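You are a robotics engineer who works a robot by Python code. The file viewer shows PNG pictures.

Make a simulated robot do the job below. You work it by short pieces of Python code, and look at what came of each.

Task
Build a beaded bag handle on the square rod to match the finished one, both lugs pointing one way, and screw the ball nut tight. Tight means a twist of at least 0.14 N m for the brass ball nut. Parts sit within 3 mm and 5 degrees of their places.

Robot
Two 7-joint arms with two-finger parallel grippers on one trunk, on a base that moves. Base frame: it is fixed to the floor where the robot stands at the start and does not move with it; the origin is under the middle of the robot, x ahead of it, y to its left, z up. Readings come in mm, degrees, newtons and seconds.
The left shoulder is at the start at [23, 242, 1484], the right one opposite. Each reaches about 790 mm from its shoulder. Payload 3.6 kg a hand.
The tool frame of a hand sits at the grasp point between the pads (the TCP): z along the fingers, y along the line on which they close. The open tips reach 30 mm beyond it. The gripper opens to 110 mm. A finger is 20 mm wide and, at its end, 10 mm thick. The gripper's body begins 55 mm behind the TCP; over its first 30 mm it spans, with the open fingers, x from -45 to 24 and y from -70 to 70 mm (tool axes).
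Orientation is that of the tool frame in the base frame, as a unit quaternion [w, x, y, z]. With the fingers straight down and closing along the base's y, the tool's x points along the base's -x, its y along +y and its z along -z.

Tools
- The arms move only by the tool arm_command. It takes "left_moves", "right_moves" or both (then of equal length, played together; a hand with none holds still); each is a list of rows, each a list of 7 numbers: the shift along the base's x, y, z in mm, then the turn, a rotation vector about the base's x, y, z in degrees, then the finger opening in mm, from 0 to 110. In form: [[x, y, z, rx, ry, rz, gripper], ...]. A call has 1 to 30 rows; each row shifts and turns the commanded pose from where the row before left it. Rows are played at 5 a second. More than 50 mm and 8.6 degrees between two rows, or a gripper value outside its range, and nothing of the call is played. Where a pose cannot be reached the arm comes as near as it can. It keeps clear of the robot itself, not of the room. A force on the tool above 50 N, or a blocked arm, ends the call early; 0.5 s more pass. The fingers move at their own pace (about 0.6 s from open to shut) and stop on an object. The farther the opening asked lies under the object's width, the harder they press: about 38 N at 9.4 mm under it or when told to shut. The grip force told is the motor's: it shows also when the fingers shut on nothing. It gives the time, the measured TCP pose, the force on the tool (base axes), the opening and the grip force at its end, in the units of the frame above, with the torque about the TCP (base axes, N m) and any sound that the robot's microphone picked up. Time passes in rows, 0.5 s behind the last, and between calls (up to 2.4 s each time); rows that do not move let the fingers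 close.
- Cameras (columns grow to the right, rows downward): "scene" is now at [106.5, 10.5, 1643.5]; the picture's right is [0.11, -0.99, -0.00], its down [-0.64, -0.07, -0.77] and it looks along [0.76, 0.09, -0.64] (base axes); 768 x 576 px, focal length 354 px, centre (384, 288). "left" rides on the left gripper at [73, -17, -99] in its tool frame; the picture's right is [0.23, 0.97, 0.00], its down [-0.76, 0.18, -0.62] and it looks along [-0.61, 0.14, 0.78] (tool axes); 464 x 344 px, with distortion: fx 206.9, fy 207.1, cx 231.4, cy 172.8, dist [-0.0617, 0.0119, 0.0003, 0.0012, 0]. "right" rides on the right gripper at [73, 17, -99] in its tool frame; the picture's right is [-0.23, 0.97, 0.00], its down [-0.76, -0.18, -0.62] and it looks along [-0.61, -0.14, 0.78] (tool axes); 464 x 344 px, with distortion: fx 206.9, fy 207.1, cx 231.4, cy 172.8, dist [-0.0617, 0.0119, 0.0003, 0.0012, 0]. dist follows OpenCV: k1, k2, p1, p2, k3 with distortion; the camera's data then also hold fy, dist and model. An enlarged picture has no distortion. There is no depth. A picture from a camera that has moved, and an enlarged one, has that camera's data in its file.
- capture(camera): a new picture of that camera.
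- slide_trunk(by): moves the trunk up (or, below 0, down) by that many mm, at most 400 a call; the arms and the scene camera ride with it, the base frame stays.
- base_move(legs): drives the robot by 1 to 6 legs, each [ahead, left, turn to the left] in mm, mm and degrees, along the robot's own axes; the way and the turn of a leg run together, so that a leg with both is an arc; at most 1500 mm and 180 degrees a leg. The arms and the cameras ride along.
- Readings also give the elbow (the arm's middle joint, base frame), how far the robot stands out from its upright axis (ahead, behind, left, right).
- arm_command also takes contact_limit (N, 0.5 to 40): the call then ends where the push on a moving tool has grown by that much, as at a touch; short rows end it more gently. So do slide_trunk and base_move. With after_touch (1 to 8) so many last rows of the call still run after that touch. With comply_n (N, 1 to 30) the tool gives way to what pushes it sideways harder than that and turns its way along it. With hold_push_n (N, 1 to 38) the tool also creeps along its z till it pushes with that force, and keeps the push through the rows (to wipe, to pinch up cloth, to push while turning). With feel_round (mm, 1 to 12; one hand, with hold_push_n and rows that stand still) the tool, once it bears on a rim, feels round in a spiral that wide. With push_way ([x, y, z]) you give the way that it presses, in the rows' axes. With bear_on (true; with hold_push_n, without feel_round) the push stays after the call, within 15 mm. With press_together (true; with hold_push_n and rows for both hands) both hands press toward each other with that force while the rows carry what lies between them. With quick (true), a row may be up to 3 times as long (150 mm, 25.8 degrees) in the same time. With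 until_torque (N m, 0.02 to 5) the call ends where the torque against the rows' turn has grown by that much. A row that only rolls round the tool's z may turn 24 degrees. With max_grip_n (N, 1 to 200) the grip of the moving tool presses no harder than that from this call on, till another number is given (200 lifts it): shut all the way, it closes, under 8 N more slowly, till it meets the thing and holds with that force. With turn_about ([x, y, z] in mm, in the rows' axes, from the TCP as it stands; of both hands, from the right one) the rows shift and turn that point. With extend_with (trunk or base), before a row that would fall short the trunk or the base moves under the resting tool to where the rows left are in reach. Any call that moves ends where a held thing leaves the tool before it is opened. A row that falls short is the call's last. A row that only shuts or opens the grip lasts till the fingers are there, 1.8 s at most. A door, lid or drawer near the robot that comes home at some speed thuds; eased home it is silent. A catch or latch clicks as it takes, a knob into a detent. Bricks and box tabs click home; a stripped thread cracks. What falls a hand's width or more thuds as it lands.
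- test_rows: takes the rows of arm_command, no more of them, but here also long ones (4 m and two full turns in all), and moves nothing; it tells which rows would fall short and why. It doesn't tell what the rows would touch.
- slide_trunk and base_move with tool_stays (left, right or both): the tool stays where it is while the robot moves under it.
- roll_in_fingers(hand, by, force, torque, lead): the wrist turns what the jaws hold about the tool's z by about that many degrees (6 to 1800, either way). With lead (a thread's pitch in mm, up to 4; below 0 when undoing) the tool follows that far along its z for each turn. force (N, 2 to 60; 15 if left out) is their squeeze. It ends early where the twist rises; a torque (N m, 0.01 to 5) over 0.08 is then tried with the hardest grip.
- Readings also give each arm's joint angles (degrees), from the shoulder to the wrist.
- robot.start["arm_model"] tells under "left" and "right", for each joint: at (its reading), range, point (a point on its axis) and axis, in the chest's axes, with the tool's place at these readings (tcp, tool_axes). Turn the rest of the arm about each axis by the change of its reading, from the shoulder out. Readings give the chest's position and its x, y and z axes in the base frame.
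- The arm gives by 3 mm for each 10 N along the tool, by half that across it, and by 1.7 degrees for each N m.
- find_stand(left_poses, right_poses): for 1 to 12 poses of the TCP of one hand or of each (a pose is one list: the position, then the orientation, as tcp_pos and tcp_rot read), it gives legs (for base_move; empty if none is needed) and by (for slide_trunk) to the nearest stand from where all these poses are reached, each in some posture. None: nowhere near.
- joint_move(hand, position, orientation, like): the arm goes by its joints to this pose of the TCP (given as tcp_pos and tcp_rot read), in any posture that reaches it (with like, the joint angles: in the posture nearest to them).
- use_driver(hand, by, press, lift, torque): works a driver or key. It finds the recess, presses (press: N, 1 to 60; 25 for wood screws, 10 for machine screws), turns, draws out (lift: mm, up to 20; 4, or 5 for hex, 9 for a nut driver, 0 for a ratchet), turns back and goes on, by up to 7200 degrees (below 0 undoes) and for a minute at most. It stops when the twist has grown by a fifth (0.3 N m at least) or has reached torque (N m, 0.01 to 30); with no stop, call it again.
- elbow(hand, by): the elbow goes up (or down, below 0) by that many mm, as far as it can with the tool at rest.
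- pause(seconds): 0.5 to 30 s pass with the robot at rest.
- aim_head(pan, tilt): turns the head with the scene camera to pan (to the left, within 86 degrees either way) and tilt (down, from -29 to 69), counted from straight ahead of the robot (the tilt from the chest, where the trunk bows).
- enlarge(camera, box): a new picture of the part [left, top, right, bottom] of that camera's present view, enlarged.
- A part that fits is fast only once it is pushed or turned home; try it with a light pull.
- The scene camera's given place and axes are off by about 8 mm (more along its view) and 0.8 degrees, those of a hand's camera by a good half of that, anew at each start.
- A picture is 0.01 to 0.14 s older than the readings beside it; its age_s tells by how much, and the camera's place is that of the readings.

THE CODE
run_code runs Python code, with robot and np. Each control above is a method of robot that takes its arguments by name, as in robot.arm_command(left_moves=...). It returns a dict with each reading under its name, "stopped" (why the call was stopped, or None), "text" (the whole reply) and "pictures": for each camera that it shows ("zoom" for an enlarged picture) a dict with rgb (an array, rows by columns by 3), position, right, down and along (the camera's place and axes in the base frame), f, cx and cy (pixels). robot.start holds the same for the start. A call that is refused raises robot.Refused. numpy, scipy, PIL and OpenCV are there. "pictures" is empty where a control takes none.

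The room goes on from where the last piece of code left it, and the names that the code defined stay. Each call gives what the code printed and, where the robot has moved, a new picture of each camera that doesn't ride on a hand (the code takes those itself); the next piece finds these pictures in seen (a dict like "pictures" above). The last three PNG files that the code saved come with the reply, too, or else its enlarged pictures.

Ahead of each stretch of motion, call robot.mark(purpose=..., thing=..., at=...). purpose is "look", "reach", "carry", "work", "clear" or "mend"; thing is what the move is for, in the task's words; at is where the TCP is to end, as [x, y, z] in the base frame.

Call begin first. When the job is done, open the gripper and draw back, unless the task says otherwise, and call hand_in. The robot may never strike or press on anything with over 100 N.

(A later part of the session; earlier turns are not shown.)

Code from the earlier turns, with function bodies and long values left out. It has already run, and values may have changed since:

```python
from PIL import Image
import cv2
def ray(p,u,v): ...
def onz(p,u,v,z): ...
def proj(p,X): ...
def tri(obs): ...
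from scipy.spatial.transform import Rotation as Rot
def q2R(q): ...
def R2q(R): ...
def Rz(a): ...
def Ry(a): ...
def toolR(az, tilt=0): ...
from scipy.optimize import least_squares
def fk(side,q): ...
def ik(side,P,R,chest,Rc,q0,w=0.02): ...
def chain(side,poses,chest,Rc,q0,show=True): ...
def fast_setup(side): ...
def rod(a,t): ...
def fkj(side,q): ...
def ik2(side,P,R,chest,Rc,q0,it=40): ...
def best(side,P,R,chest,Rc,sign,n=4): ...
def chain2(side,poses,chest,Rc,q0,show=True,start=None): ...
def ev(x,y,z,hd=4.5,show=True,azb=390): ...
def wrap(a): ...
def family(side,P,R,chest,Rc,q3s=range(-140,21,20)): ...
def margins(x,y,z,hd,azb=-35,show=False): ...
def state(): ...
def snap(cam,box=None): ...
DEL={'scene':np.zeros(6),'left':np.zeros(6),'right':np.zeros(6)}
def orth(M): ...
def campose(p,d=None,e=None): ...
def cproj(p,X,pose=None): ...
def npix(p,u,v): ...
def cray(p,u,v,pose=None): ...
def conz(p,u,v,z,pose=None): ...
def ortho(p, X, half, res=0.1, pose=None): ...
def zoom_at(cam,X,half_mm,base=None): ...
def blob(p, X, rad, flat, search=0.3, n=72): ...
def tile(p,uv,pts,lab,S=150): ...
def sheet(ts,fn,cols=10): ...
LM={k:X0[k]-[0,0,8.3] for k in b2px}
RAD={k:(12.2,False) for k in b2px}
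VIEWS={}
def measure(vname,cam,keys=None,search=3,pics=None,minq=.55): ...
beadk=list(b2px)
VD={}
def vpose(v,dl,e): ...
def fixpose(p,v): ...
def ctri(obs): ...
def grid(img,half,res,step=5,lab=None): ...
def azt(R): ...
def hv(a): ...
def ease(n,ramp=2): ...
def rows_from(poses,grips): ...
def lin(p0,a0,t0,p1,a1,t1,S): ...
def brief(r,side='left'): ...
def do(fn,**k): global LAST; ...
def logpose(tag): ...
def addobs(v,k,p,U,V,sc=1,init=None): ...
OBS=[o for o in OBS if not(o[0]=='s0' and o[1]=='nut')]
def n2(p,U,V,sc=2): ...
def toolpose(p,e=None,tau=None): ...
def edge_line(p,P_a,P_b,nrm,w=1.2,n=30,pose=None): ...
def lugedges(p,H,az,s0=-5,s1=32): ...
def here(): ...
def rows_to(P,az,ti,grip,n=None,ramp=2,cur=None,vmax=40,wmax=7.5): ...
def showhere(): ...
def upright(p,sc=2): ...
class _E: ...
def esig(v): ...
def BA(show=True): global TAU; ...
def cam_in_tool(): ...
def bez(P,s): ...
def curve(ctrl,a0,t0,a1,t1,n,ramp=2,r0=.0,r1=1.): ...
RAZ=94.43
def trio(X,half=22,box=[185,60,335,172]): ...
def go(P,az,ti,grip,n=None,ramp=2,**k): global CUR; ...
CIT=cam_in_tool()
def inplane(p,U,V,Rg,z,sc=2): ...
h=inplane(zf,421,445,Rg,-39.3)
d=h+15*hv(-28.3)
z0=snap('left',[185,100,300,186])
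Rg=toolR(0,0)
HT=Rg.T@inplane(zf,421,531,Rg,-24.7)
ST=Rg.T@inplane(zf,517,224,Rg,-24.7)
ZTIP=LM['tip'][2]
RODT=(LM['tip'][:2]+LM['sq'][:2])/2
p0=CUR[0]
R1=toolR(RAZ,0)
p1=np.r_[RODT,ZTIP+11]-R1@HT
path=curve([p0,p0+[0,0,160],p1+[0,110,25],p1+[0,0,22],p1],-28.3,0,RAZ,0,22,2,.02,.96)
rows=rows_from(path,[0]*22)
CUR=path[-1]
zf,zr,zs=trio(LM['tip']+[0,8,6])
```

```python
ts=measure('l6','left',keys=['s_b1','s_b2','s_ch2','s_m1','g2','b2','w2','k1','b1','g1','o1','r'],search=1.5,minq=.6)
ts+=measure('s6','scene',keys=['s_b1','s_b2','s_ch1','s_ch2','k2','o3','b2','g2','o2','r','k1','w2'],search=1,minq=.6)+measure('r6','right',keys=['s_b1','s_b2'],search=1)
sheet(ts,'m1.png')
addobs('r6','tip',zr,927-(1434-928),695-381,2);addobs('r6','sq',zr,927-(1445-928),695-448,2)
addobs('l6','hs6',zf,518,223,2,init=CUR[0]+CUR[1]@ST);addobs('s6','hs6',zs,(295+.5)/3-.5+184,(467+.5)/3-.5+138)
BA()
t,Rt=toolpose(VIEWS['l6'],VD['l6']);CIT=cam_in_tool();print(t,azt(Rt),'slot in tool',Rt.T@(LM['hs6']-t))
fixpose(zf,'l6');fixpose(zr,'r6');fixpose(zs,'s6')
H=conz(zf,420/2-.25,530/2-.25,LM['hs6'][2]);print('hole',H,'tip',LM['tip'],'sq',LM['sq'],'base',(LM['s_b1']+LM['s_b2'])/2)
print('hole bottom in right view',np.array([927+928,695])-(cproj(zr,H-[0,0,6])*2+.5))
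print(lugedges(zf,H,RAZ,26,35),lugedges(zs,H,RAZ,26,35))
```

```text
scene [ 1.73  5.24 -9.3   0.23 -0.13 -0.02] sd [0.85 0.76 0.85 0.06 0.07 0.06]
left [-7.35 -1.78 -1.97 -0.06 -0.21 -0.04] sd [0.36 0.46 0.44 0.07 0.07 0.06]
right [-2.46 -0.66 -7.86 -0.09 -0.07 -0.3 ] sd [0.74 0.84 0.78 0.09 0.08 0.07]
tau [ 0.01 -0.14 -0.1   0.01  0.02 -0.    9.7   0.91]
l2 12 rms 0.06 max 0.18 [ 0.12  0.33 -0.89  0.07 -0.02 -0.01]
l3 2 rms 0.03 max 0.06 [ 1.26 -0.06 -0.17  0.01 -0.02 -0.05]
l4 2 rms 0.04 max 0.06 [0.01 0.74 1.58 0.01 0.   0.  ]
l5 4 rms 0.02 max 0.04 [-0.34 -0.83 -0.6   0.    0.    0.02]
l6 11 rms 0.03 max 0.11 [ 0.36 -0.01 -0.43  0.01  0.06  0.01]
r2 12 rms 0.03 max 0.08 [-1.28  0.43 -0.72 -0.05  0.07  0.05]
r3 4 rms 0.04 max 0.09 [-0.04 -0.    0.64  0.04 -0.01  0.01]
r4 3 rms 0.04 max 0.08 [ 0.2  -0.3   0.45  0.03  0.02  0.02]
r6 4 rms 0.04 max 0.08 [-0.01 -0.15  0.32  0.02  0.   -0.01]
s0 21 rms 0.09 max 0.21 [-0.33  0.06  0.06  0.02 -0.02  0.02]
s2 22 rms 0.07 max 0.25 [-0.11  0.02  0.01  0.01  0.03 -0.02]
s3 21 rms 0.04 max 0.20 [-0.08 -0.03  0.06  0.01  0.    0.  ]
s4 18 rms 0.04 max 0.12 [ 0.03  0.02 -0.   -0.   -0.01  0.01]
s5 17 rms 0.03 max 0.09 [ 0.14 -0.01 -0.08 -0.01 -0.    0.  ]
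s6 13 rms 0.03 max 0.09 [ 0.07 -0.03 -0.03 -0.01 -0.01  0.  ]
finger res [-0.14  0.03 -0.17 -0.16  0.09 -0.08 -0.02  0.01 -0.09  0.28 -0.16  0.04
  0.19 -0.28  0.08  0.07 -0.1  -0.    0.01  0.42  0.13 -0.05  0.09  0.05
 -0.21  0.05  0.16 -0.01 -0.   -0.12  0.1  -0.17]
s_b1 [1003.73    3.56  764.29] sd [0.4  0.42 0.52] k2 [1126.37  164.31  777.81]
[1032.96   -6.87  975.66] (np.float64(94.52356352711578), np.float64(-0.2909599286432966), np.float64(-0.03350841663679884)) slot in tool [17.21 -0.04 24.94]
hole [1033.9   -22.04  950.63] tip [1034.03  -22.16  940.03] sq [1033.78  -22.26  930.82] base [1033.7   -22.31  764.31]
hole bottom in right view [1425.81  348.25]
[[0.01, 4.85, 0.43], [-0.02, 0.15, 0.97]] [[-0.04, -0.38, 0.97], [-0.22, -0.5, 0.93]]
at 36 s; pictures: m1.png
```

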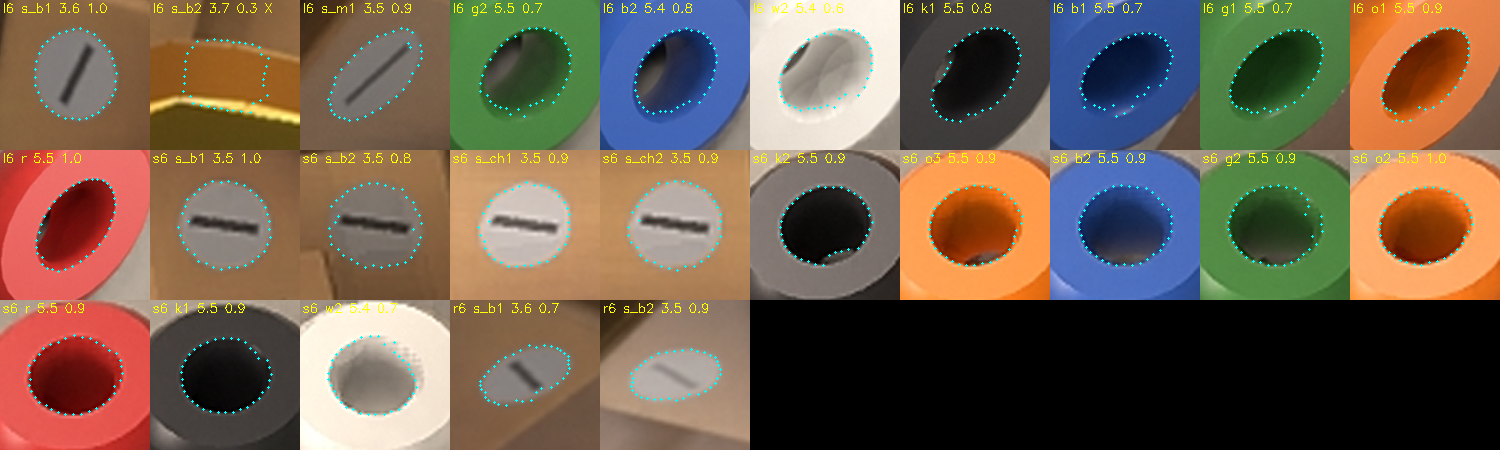

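```python
CUR=(t.copy(),Rt.copy())
rows=[[-.03,-.15,-3,0,0,0,0]]+[[0,0,-d,0,0,0,0] for d in (3,3,3,2,2,2,3,4,5,5,5,5,5,5,5,5,5,5,4,3,2)]
print(np.sum(rows,0))
robot.mark(purpose='carry',thing='first lug',at=(t-[0,0,86]).tolist())
r=do(robot.arm_command,left_moves=rows,contact_limit=3)
t,Rt=showhere()
zf,zr,zs=trio(t+[0,-10,-25]);Image.fromarray(snap('right')['rgb'][::-1,::-1]).resize((928,688),Image.BICUBIC).save('g2.png')
```

```text
[ -0.03  -0.15 -84.     0.     0.     0.     0.  ]
t 40.3 stop None | tcp [1034.6, -7.1, 894.0] az/tilt/roll [94.46 -0.16 -0.01] F [0.5, -0.5, -0.8] M [-0.01, 0.0, 0.01] w 20.7 gf 37.8 q [74.6, 5.6, -93.9, 93.3, 100.3, -102.9, 39.9]
   ["left joints allow a turn about the tool's z of: [210.0, -130.0]"]
   true tcp [1033.15   -7.09  892.55] az/tilt/roll [94.35 -0.34  0.04]
at 40 s; pictures: scene, g3.png, g2.png
```

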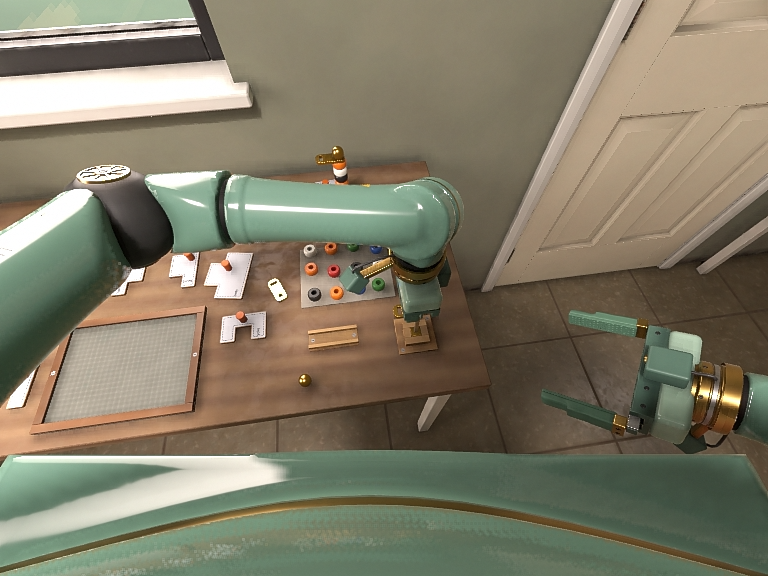

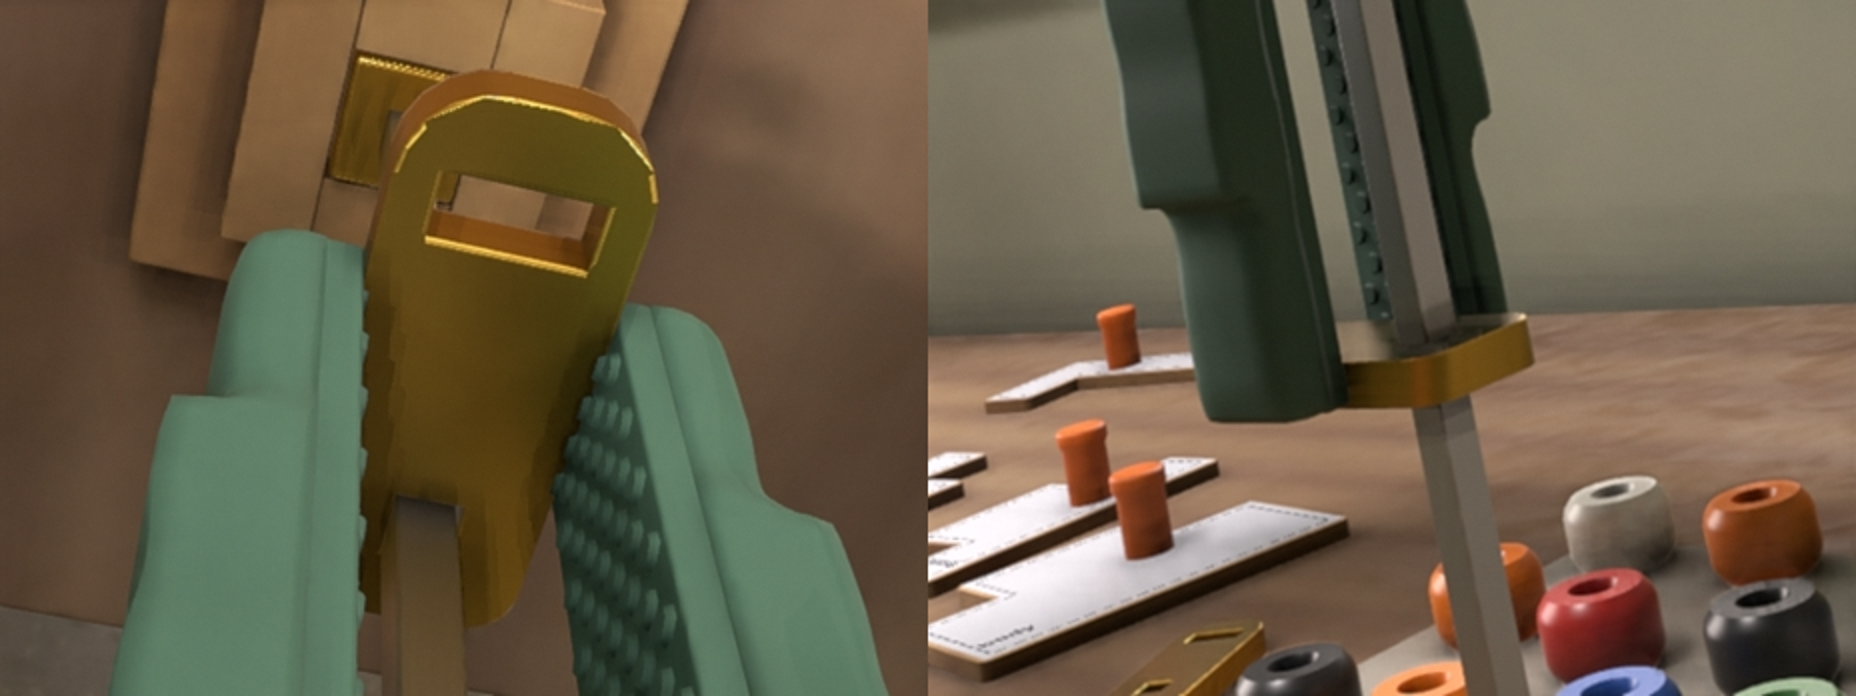

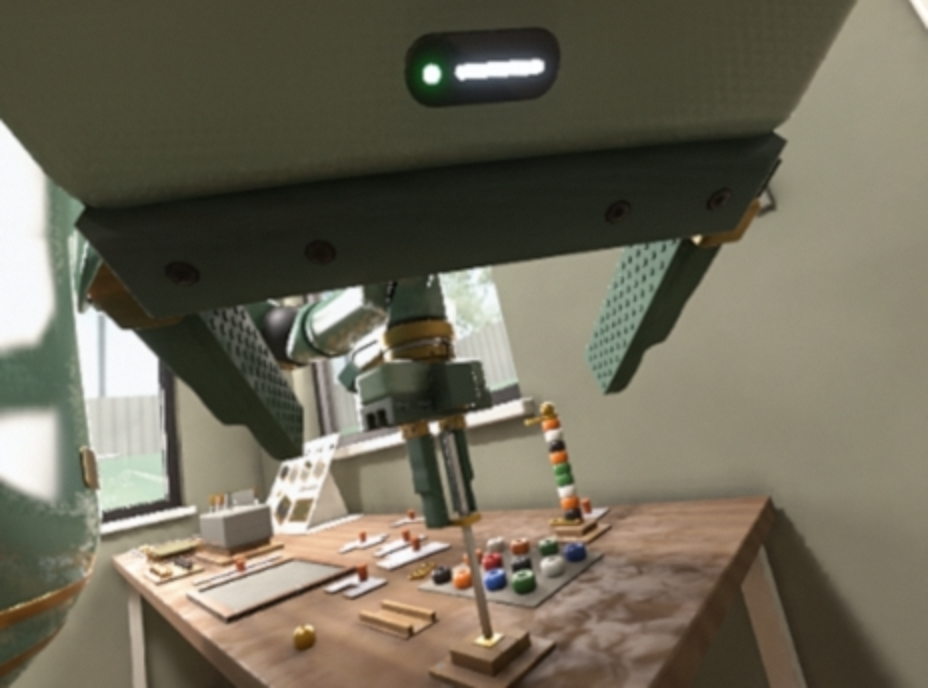

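```python
CUR=(CUR[0]+np.sum(rows,0)[:3],CUR[1])
robot.mark(purpose='clear',thing='first lug',at=CUR[0].tolist())
r=do(robot.arm_command,left_moves=[[0,0,0,0,0,0,35]])
def side(X,half=45,fn='g1.png',sc=2):
    p=zoom_at('right',X,half);Image.fromarray(p['rgb'][::-1,::-1]).resize((464*sc,348*sc),Image.BICUBIC).save(fn);return p
side([1034,-15,835],85)
Image.fromarray(snap('left',[170,80,320,192])['rgb']).resize((928,696),Image.BICUBIC).save('g2.png')
```

```text
t 40.9 stop None | tcp [1034.3, -8.2, 893.4] az/tilt/roll [94.46  0.16  0.01] F [-0.3, 0.0, -0.4] M [0.0, -0.02, -0.03] w 34.7 gf 0.0 q [74.6, 5.3, -94.1, 93.0, 100.4, -103.1, 40.0]
   ["left joints allow a turn about the tool's z of: [210.0, -130.0]"]
at 41 s; pictures: scene, g1.png, g2.png
```

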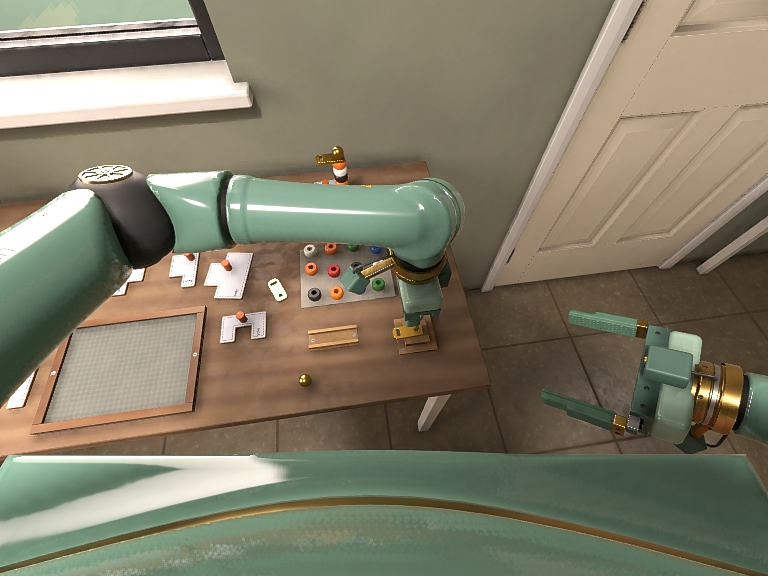

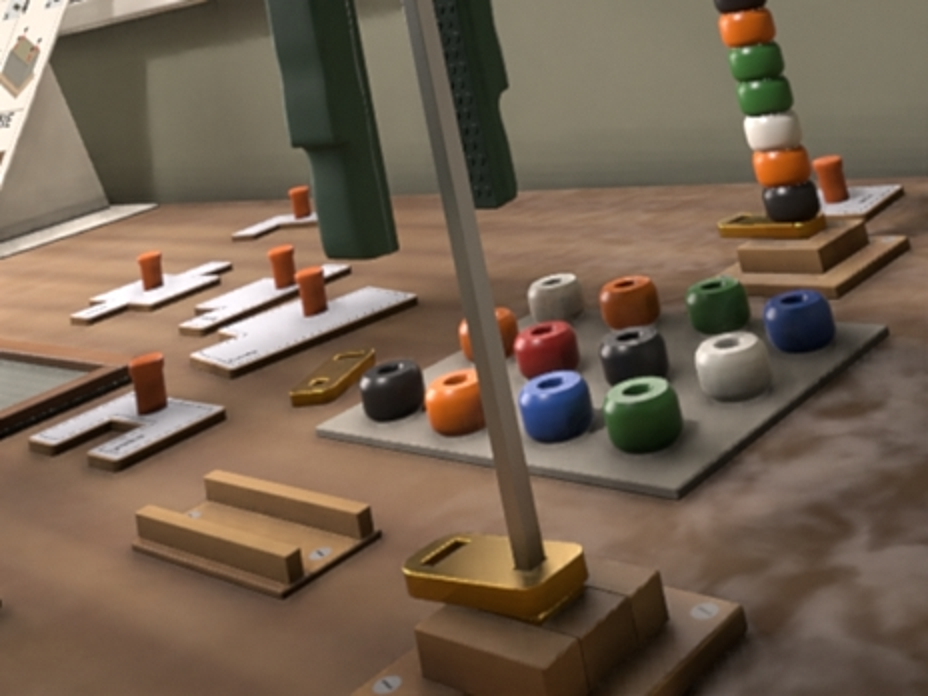

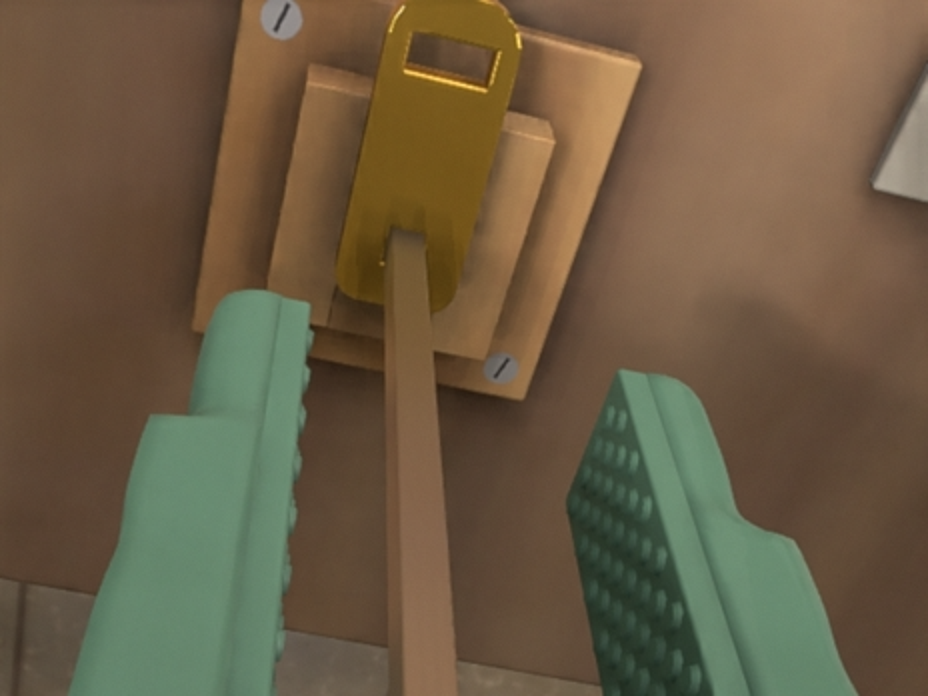

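```python
MODEL=LM['s_m1'][:2]+(LM['s_b2']-LM['s_b1'])[:2]/2;print('model at',MODEL)
RODXY=np.array([1033.85,-22.22]);ZHEAD=775.7;ZMAT=np.mean([LM[k][2] for k in beadk])-16;print(ZMAT)
onmat=set(beadk);STACK=[ZHEAD+6]
def cyl_pts(c,r,z0,z1,dz=4,n=16):
    th=np.arange(n)*2*np.pi/n;zs=np.linspace(z0,z1,max(2,int((z1-z0)/dz)+1))
    return np.array([[c[0]+r*np.cos(a),c[1]+r*np.sin(a),z] for z in zs for a in th]+[[c[0],c[1],z1]])
def obstacles(skip=(),stack=None):
    O={'rod':np.vstack([cyl_pts(RODXY,4.2,775,930.8,n=8),cyl_pts(RODXY,2.5,931,940,n=8)]),
       'model':np.vstack([cyl_pts(MODEL,13,775,954)]+[cyl_pts(MODEL+s*hv(94.4)[:2],11,z,z+6) for s in(16,32) for z in(776,926)])}
    top=STACK[0] if stack is None else stack
    if top>783:O['stack']=cyl_pts(RODXY,13,782,top)
    for k in onmat:
        if k not in skip:O[k]=cyl_pts(LM[k],13,ZMAT+3,ZMAT+14.5)
    O['nut']=cyl_pts(LM['nut'],11.3,758,780)
    return {k:v for k,v in O.items() if k not in skip}
def boxes(op):
    h=op/2
    return [((-10,10),(h,h+11),(8,30)),((-10,10),(-h-11,-h),(8,30)),((-12,12),(h,h+17),(-55,8)),((-12,12),(-h-17,-h),(-55,8)),((-24,24),(-64,64),(-105,-55)),((-45,-24),(-20,20),(-100,-55)),((52,98),(-42,4),(-125,-80)),((-45,60),(-45,45),(-150,-105)),((-85,85),(-85,85),(-240,-150))]
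def clearance(path,ops,O,sub=4,held=None):
    out={}
    for i in range(len(path)-1):
        rv=Rot.from_matrix(path[i+1][1]@path[i][1].T).as_rotvec()
        for s in np.arange(1,sub+1)/sub:
            t=path[i][0]+(path[i+1][0]-path[i][0])*s;R=Rot.from_rotvec(rv*s).as_matrix()@path[i][1]
            B=np.array(boxes(ops[i] if not np.isscalar(ops) else ops)+([held] if held else []),float)
            for k,P in O.items():
                if np.linalg.norm(P[-1]-t)>330: continue
                Q=(P-t)@R;d=np.linalg.norm(np.maximum(np.maximum(B[:,None,:,0]-Q,Q-B[:,None,:,1]),0),axis=2).min(1)
                if d.min()<out.get(k,(1e9,))[0]:out[k]=(round(float(d.min()),1),i+1,int(d.argmin()))
    return {k:v for k,v in sorted(out.items(),key=lambda kv:kv[1][0]) if v[0]<25}
BAZ,BT=139.4,-15;RB=toolR(BAZ,BT)
BX=1.0;BZ=30-(7.2-(10-BX)*np.sin(np.radians(15)))/np.cos(np.radians(15));BIT=np.array([BX,0,BZ]);print(BIT)
def graspP(k): return np.r_[LM[k][:2],ZMAT+8]-RB@BIT
print('lowest corner over mat',(graspP('k2')+RB@[10,0,30])[2]-ZMAT)
for k in ['k2','o3','w2','g2','g1','o2','k1','w1','o1']:
    g=graspP(k);print(k,clearance([(g+[0,0,40],RB),(g,RB)],35,obstacles(skip=[k])))
g=graspP('k2');p0=CUR[0]
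path=curve([p0,p0+[0,60,40],g+[0,0,110],g+[0,0,18]],RAZ,0,BAZ,BT,12,2,.15,.9)
print(clearance(path,35,obstacles(skip=['k2'])));rows=rows_from(path,[35]*12);print(np.linalg.norm(np.array(rows)[:,3:6],axis=1).max(),robot.test_rows(left_moves=rows)['text'])
```

```text
model at [1320.44   98.91]
761.8129442104282
[ 1.    0.   24.96]
lowest corner over mat 0.8000000000000682
k2 {'o3': (4.8, 1, 1), 'o2': (20.1, 1, 0)}
o3 {'k2': (5.2, 1, 0), 'b2': (10.4, 1, 1), 'r': (12.4, 1, 0)}
w2 {'k1': (8.3, 1, 2), 'b1': (8.6, 1, 0), 'g2': (11.2, 1, 3)}
g2 {'b2': (4.1, 1, 0), 'w2': (11.9, 1, 0), 'k1': (15.9, 1, 2)}
g1 {'b1': (5.6, 1, 1), 'model': (7.3, 1, 8), 'o1': (9.1, 1, 2), 'k1': (15.6, 1, 3)}
o2 {'r': (3.8, 1, 1), 'w1': (7.9, 1, 0), 'k2': (15.9, 1, 3)}
k1 {'w2': (8.2, 1, 1), 'r': (8.3, 1, 2), 'b2': (8.5, 1, 3), 'g2': (14.3, 1, 3), 'g1': (19.2, 1, 0)}
w1 {'o1': (6.8, 1, 1), 'o2': (8.1, 1, 3)}
o1 {'w1': (7.2, 1, 0), 'g1': (9.3, 1, 1), 'r': (14.4, 1, 3)}
{'rod': (7.7, 1, 4), 'o3': (10.5, 12, 1), 'o2': (22.1, 12, 0)}
6.320471874996693 every row is in reach
at 41 s; pictures: scene
```

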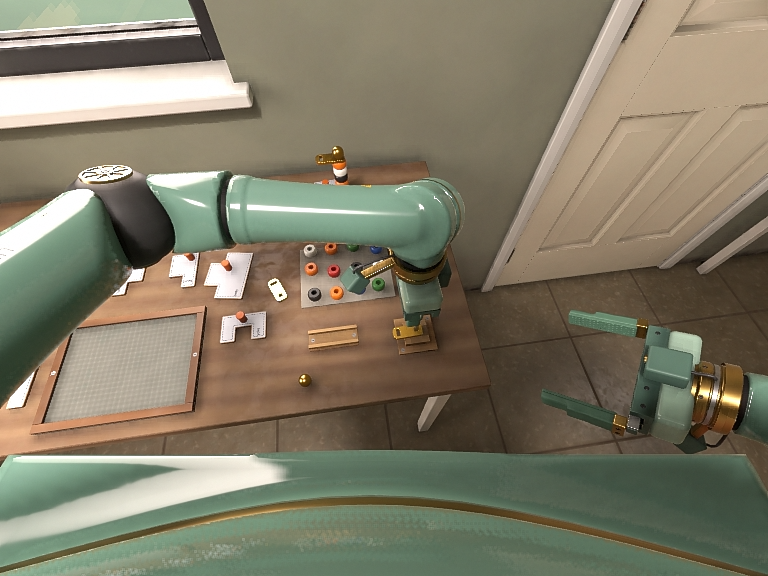

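```python
robot.mark(purpose='reach',thing='bead 1, black',at=g.tolist())
r=do(robot.arm_command,left_moves=rows);CUR=path[-1]
def locate(keys=None,search=2,name='tmp',show=True,fn='m1.png'):
    # pose of the left hand from landmarks in the left camera (map held fixed)
    global OBS
    n0=len(OBS);base=snap('left');R,o=campose(base);ks=[]
    for k in keys or [k for k in RAD if k.startswith('s_') or k in onmat]:
        c=(LM[k]-o)@R
        if c[2]>40 and np.hypot(c[0],c[1])/c[2]<1.3 and c[1]/c[2]<.15 and (o-LM[k])[2]/np.linalg.norm(o-LM[k])>.35: ks.append(k)
    ts=measure(name,'left',keys=ks,search=search,minq=.7) if ks else []
    ob=OBS[n0:];OBS=OBS[:n0]
    if ts: sheet(ts,fn)
    def f(e):
        R,o=vpose(name,DEL['left'],e);out=[]
        for _,k,m in ob:
            c=(LM[k]-o)@R;out+=list((c[:2]/c[2]-m)*c[2]/.12)
        return np.r_[out,e/np.array([1,1,1,.1,.1,.1])]
    s=least_squares(f,np.zeros(6),loss='soft_l1');VD[name]=s.x;t,Rt=toolpose(VIEWS[name],s.x);sd=np.sqrt(np.diag(np.linalg.inv(s.jac.T@s.jac)))
    if show: print('   located',t,np.round(azt(Rt),2),'sd',sd[:3],'off cmd',t-CUR[0],[o[1] for o in ob],'res %.2f'%(np.abs(f(s.x)[:-6]).max()*.12 if ob else -1))
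    return t,Rt
t,Rt=locate()
print('bead in tool if lowered 18',Rt.T@(LM['k2']-[0,0,8]-(t-[0,0,18])))
Image.fromarray(snap('left')['rgb']).resize((928,688),Image.BICUBIC).save('g1.png');side(LM['k2'],30,'g2.png');
```

```text
t 43.8 stop None | tcp [1123.3, 166.6, 811.6] az/tilt/roll [139.66 -14.94  -0.02] F [0.2, 0.3, -0.2] M [0.0, -0.01, 0.02] w 34.7 gf 0.0 q [59.4, 36.6, -85.3, 98.3, 71.7, -75.9, 51.5]
   ["left joints allow a turn about the tool's z of: [230.0, -130.0]"]
   located [1122.34  168.2   812.25] [139.61 -14.9   -0.12] sd [0.15 0.11 0.16] off cmd [0.14 0.32 0.08] ['r', 'k2', 'b2', 'g2', 's_ch2', 's_b2'] res 0.12
bead in tool if lowered 18 [ 0.88 -0.31 25.06]
at 44 s; pictures: scene, m1.png, g1.png, g2.png
```

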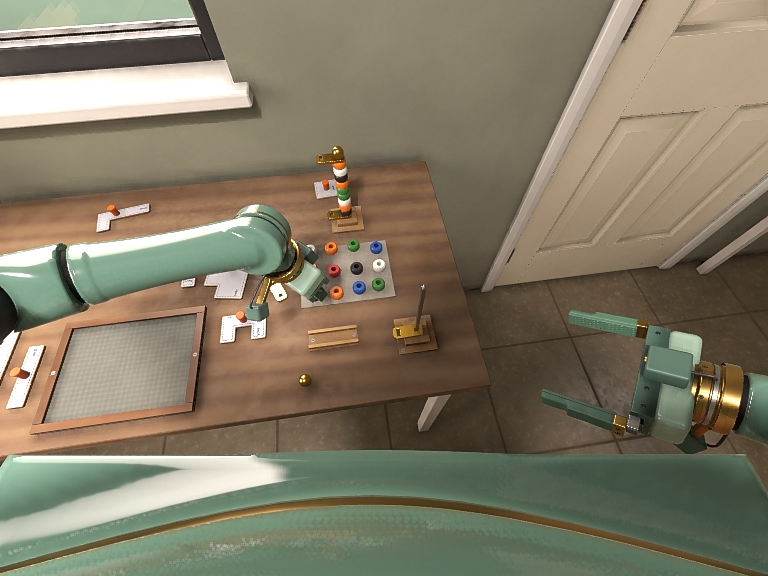

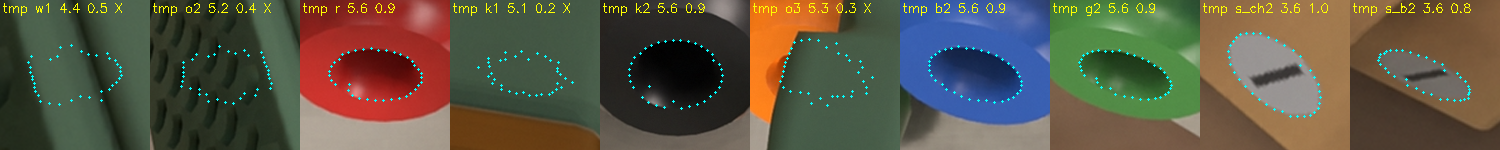

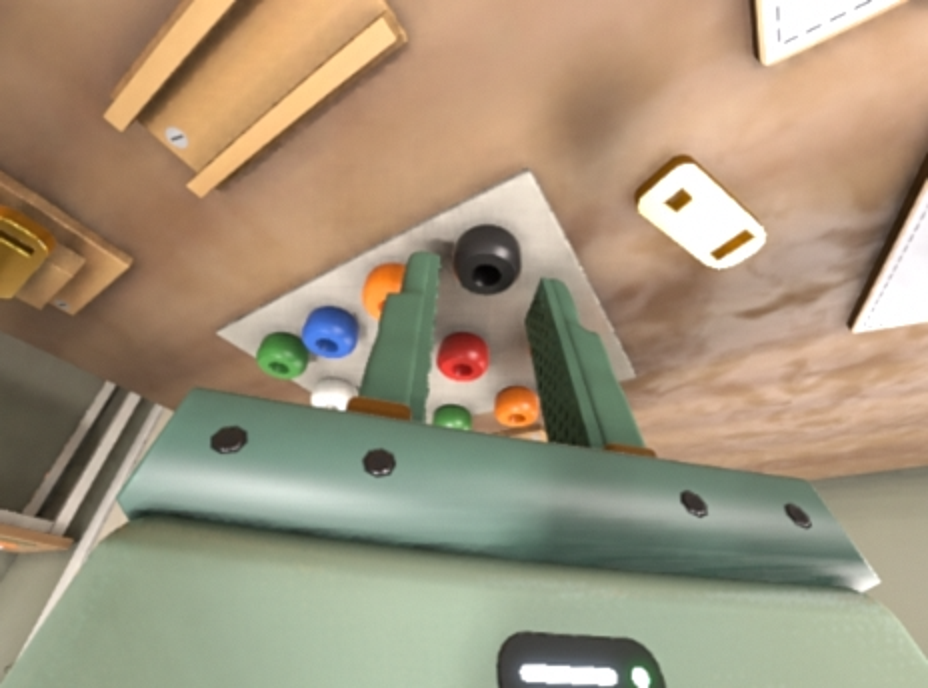

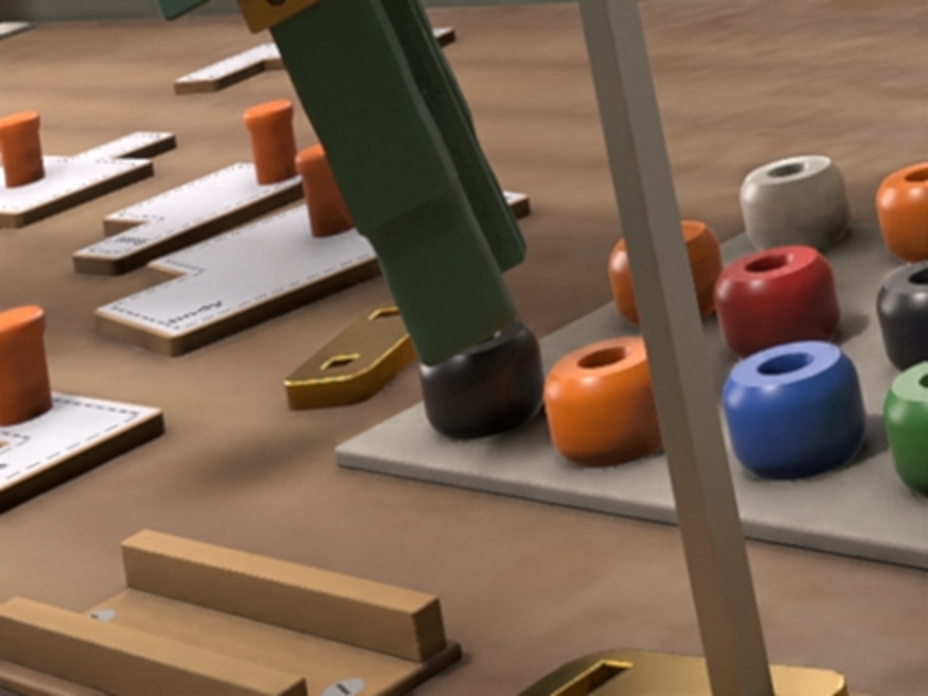

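```python
CUR=(t,Rt)
rows=rows_to(g,BAZ,BT,35,n=4,ramp=1,cur=CUR)+[[0,0,0,0,0,0,35],[0,0,0,0,0,0,19]]
r=do(robot.arm_command,left_moves=rows);CUR=(g,RB)
z0=snap('left',[185,100,300,186])
robot.mark(purpose='carry',thing='bead 1, black',at=[1030,-18,890])
r=do(robot.arm_command,left_moves=[[0,0,3,0,0,0,19],[0,0,5,0,0,0,19]]);CUR=(g+[0,0,8],RB)
zf=snap('left',[185,100,300,186])
Image.fromarray(np.hstack([z0['rgb'],zf['rgb']])).resize((1856,696),Image.BICUBIC).save('g1.png');side(LM['k2'],30,'g2.png');
```

```text
t 45.5 stop None | tcp [1123.9, 167.8, 796.7] az/tilt/roll [139.13 -14.88  -0.1 ] F [0.9, 0.4, 1.0] M [-0.02, -0.01, 0.0] w 24.7 gf 22.7 q [57.7, 35.6, -85.6, 95.6, 69.7, -73.2, 49.2]
   ["left joints allow a turn about the tool's z of: [240.0, -130.0]"]
t 46.2 stop None | tcp [1125.3, 166.1, 804.6] az/tilt/roll [139.13 -14.88  -0.1 ] F [-0.7, -0.4, -0.3] M [-0.01, -0.01, -0.01] w 24.7 gf 22.9 q [58.3, 36.1, -85.4, 96.7, 70.6, -74.3, 49.8]
   ["left joints allow a turn about the tool's z of: [230.0, -130.0]"]
at 46 s; pictures: scene, g1.png, g2.png
```

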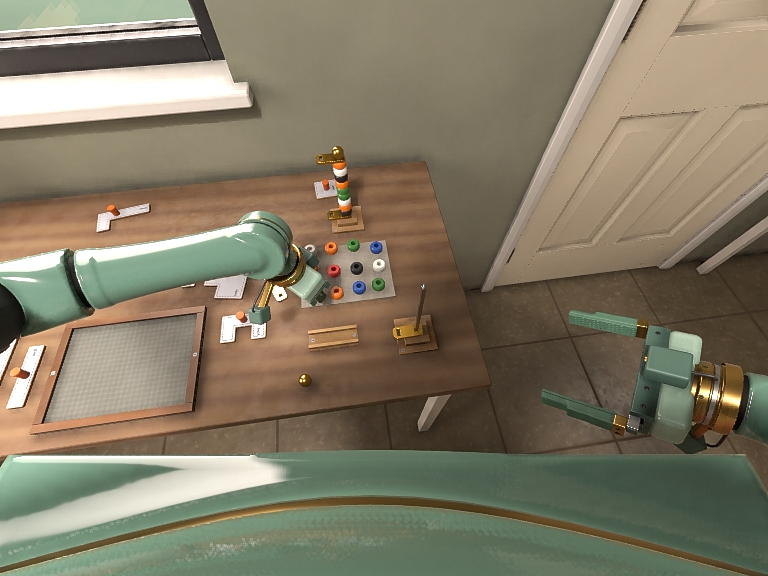

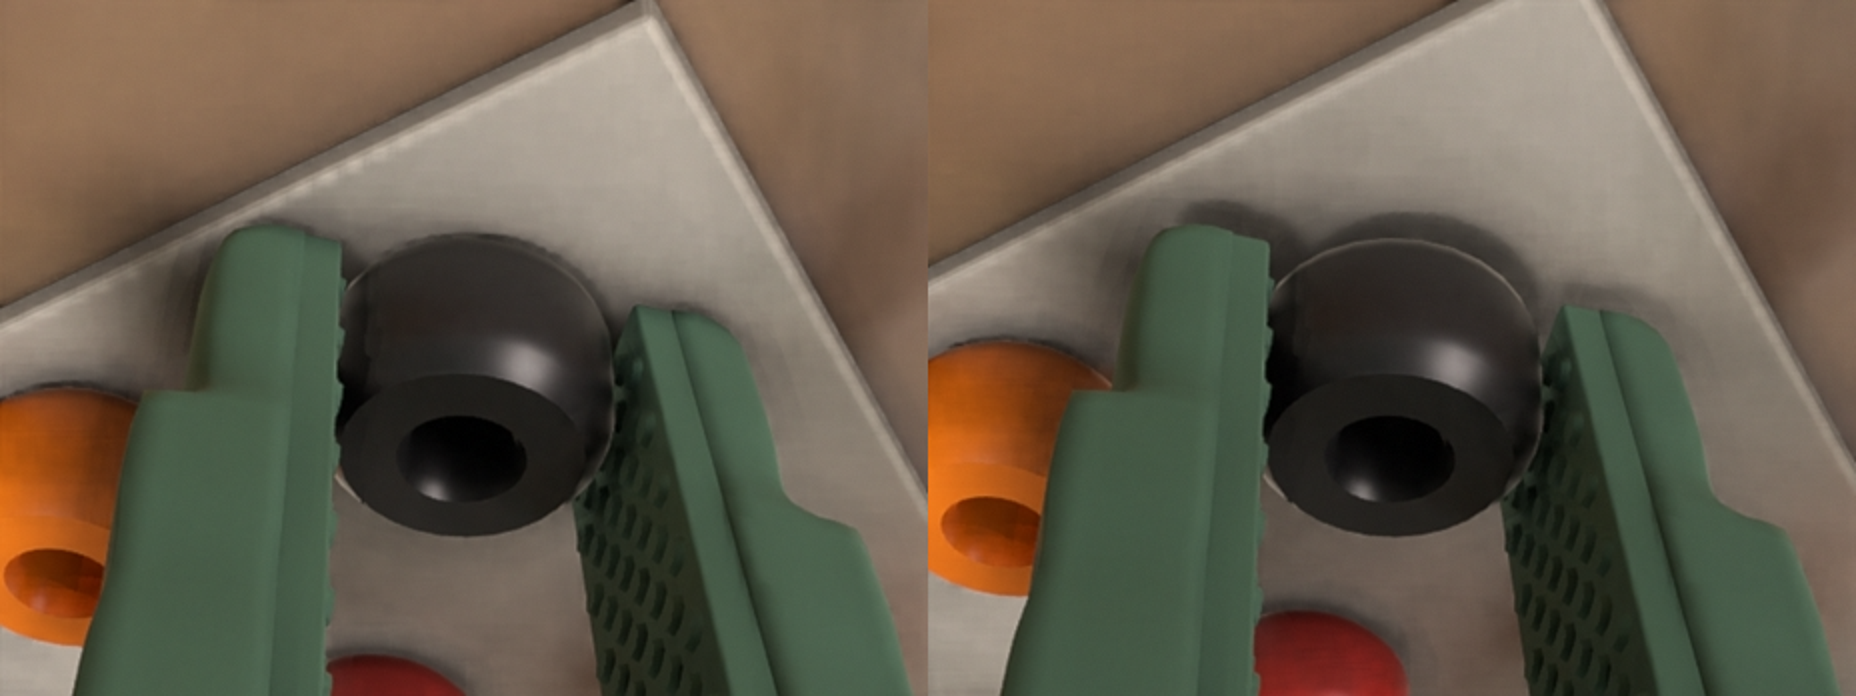

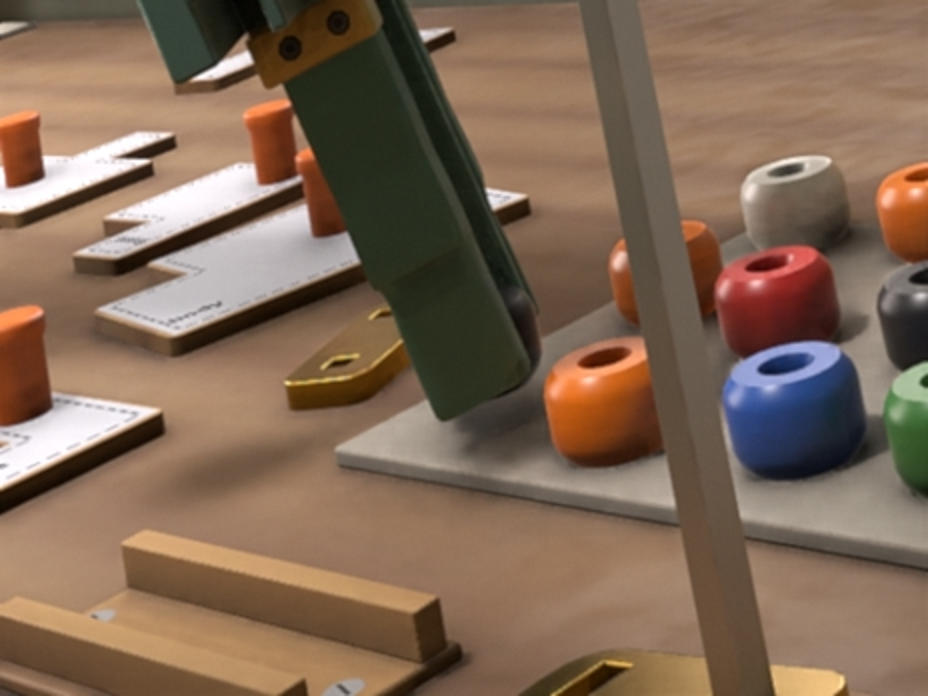

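```python
def bead_in_hand(R=None,fn='m2.png'):
    R=RB if R is None else R
    p=snap('left',[197,122,280,184]);p['Rfix'],p['ofix']=R@CIT[0],R@CIT[1]
    X=R@BIT+[0,0,8];uv,r_,q,pts,c=blob(p,X,5.5,True,search=2.5);Xh=conz(p,*uv,X[2])
    uv2,r2,q2,pts2,c2=blob(p,Xh,10.3,True,search=.5)
    sheet([tile(p,uv,np.vstack([pts,pts2]),f'{r_:.2f} {q:.2f} {r2:.2f} {q2:.2f}',300)],fn,1)
    b=R.T@(Xh-[0,0,8]);print('   bead in tool',b,'hole r %.2f q %.2f'%(r_,q),'rim r %.2f q %.2f'%(r2,q2),'rim-hole',conz(p,*uv2,X[2])-Xh);return b,q
b,q=bead_in_hand()
def carry_path(p0,b,n=None,gap=5):
    p1=np.r_[RODXY,940+gap+8]-RB@b
    d=(p0-p1)*[1,1,0];d/=np.linalg.norm(d)
    ctrl=[p0,p0+[0,0,150],p1+d*70+[0,0,35],p1+[0,0,30],p1]
    return curve(ctrl,BAZ,BT,BAZ,BT,n or 12,2)
path=carry_path(CUR[0],b);HB=((-12,14),(-13,13),(14,36))
print(clearance(path,25,obstacles(skip=['k2']),held=HB),np.linalg.norm(np.diff([p[0] for p in path],axis=0),axis=1))
rows=rows_from(path,[19]*(len(path)-1));print(robot.test_rows(left_moves=rows)['text'])
onmat.discard('k2')
r=do(robot.arm_command,left_moves=rows);CUR=path[-1]
t,Rt=locate();b,q=bead_in_hand();print('bead centre - rod',t+Rt@b-np.r_[RODXY,940])
side(LM['tip']+[0,0,5],25,'g2.png');
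```

```text
bead in tool [ 0.52 -0.16 25.09] hole r 5.54 q 0.96 rim r 10.46 q 0.78 rim-hole [-0.04 -0.    0.  ]
{'rod': (1.0, 12, 9), 'o3': (6.1, 1, 1), 'o2': (22.6, 1, 0)} [10.95 21.88 32.8  32.8  32.8  32.81 32.81 32.81 32.8  32.7  21.44 10.69]
every row is in reach
t 49.0 stop None | tcp [1031.4, -20.4, 980.1] az/tilt/roll [139.15 -14.95   0.05] F [-0.7, 1.3, -0.1] M [0.01, 0.03, 0.02] w 24.7 gf 22.5 q [82.0, 8.9, -90.1, 109.6, 95.1, -103.6, 96.3]
   ["left joints allow a turn about the tool's z of: [270.0, -70.0]"]
   located [1029.96  -19.05  978.99] [139.21 -15.08  -0.01] sd [0.18 0.25 0.25] off cmd [ 0.55 -0.86  1.63] ['w1', 'o1', 'g1', 'b1', 'o2', 'r', 'k1', 'o3', 'b2', 'g2', 's_b1', 's_b2', 's_m1'] res 0.09
   bead in tool [ 0.5  -0.16 25.09] hole r 5.56 q 0.93 rim r 10.46 q 0.83 rim-hole [-0.04 -0.    0.  ]
bead centre - rod [ 0.57 -0.91 14.64]
at 49 s; pictures: scene, m1.png, m2.png, g2.png
```

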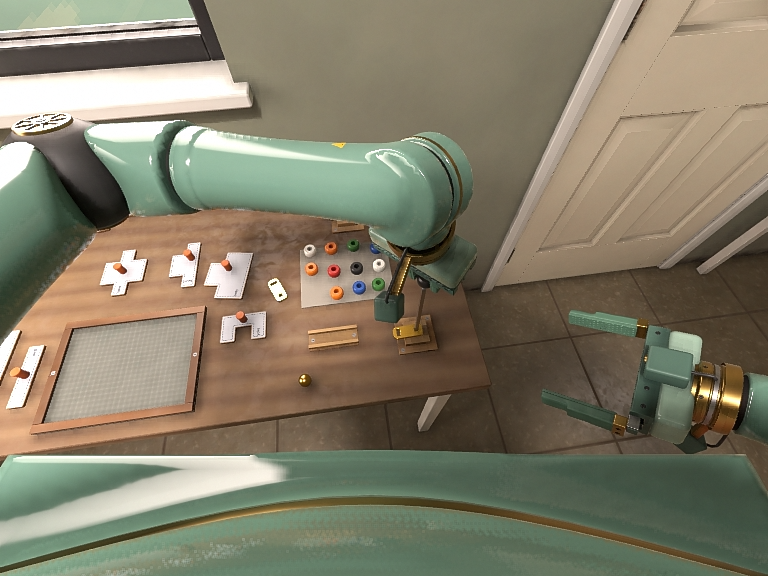

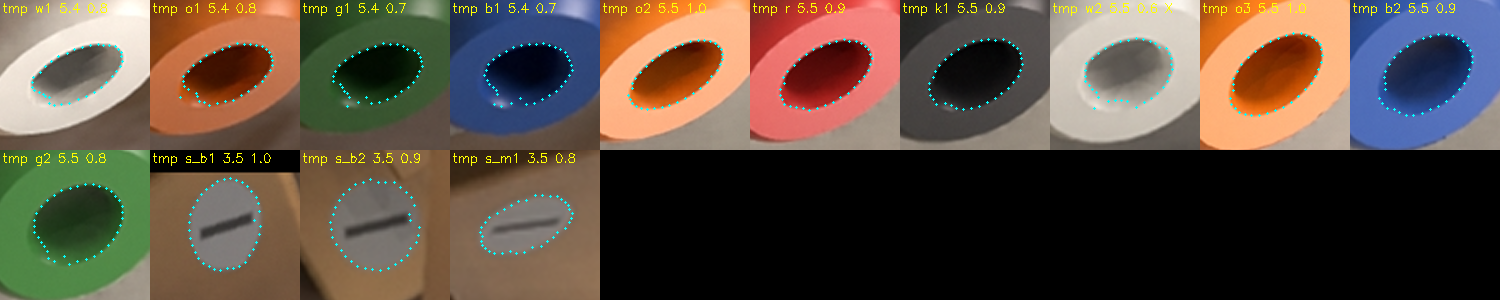

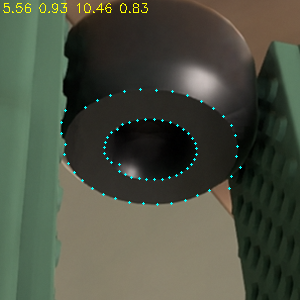

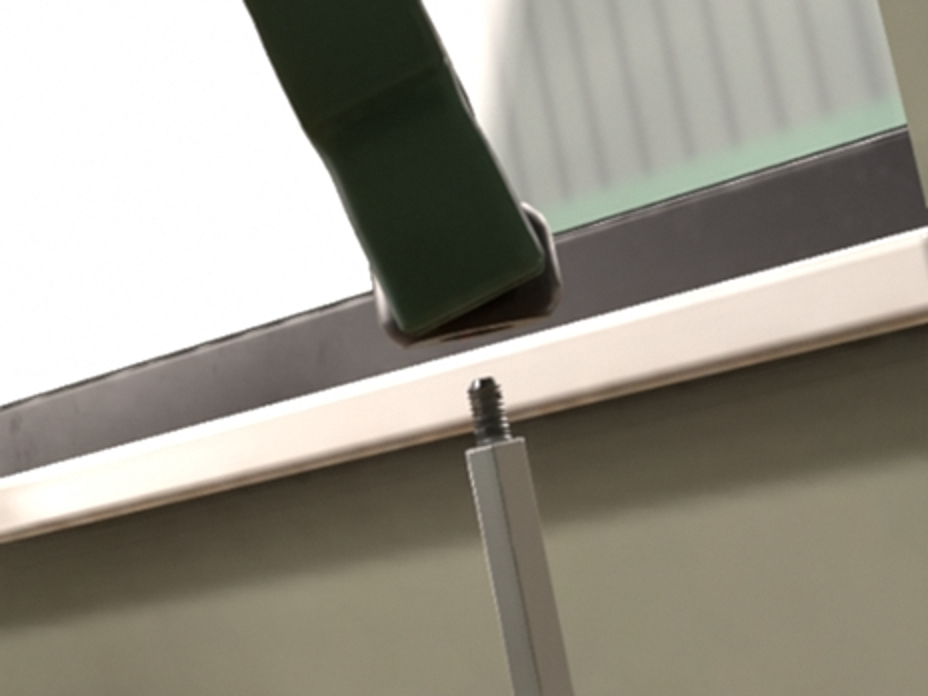

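```python
t,Rt=locate();print('bead centre - rod',t+Rt@b-np.r_[RODXY,940])
def rview(X,half=20):
    global OBS
    n0=len(OBS);measure('rt','right',keys=['s_b1','s_b2'],search=1);OBS=OBS[:n0]
    p=zoom_at('right',X,half);p['Rfix'],p['ofix']=vpose('r6',DEL['right'],VD['r6']);return p
def sideview(p,X,half=20,res=.05):
    R,o=campose(p);d=(np.array(X)-o)*[1,1,0];d/=np.linalg.norm(d);e=np.cross(d,[0,0,1])
    g=np.arange(-half,half+res/2,res);J,I=np.meshgrid(g,g);W=np.array(X)+J[...,None]*e-I[...,None]*np.array([0,0,1.])
    uv=cproj(p,W).astype(np.float32);return cv2.remap(p['rgb'],uv[...,0],uv[...,1],cv2.INTER_CUBIC),e
p=rview(np.r_[RODXY,945]);im,e=sideview(p,np.r_[RODXY,945]);print(e)
Image.fromarray(grid(im,20,.05)).save('g2.png')
```

```text
located [1029.94  -19.06  978.99] [139.21 -15.09  -0.01] sd [0.18 0.25 0.25] off cmd [ 0.53 -0.86  1.62] ['w1', 'o1', 'g1', 'b1', 'o2', 'r', 'k1', 'o3', 'b2', 'g2', 's_b1', 's_b2', 's_m1'] res 0.10
bead centre - rod [ 0.55 -0.92 14.63]
[ 0.79 -0.61  0.  ]
at 49 s; pictures: m1.png, g2.png
```

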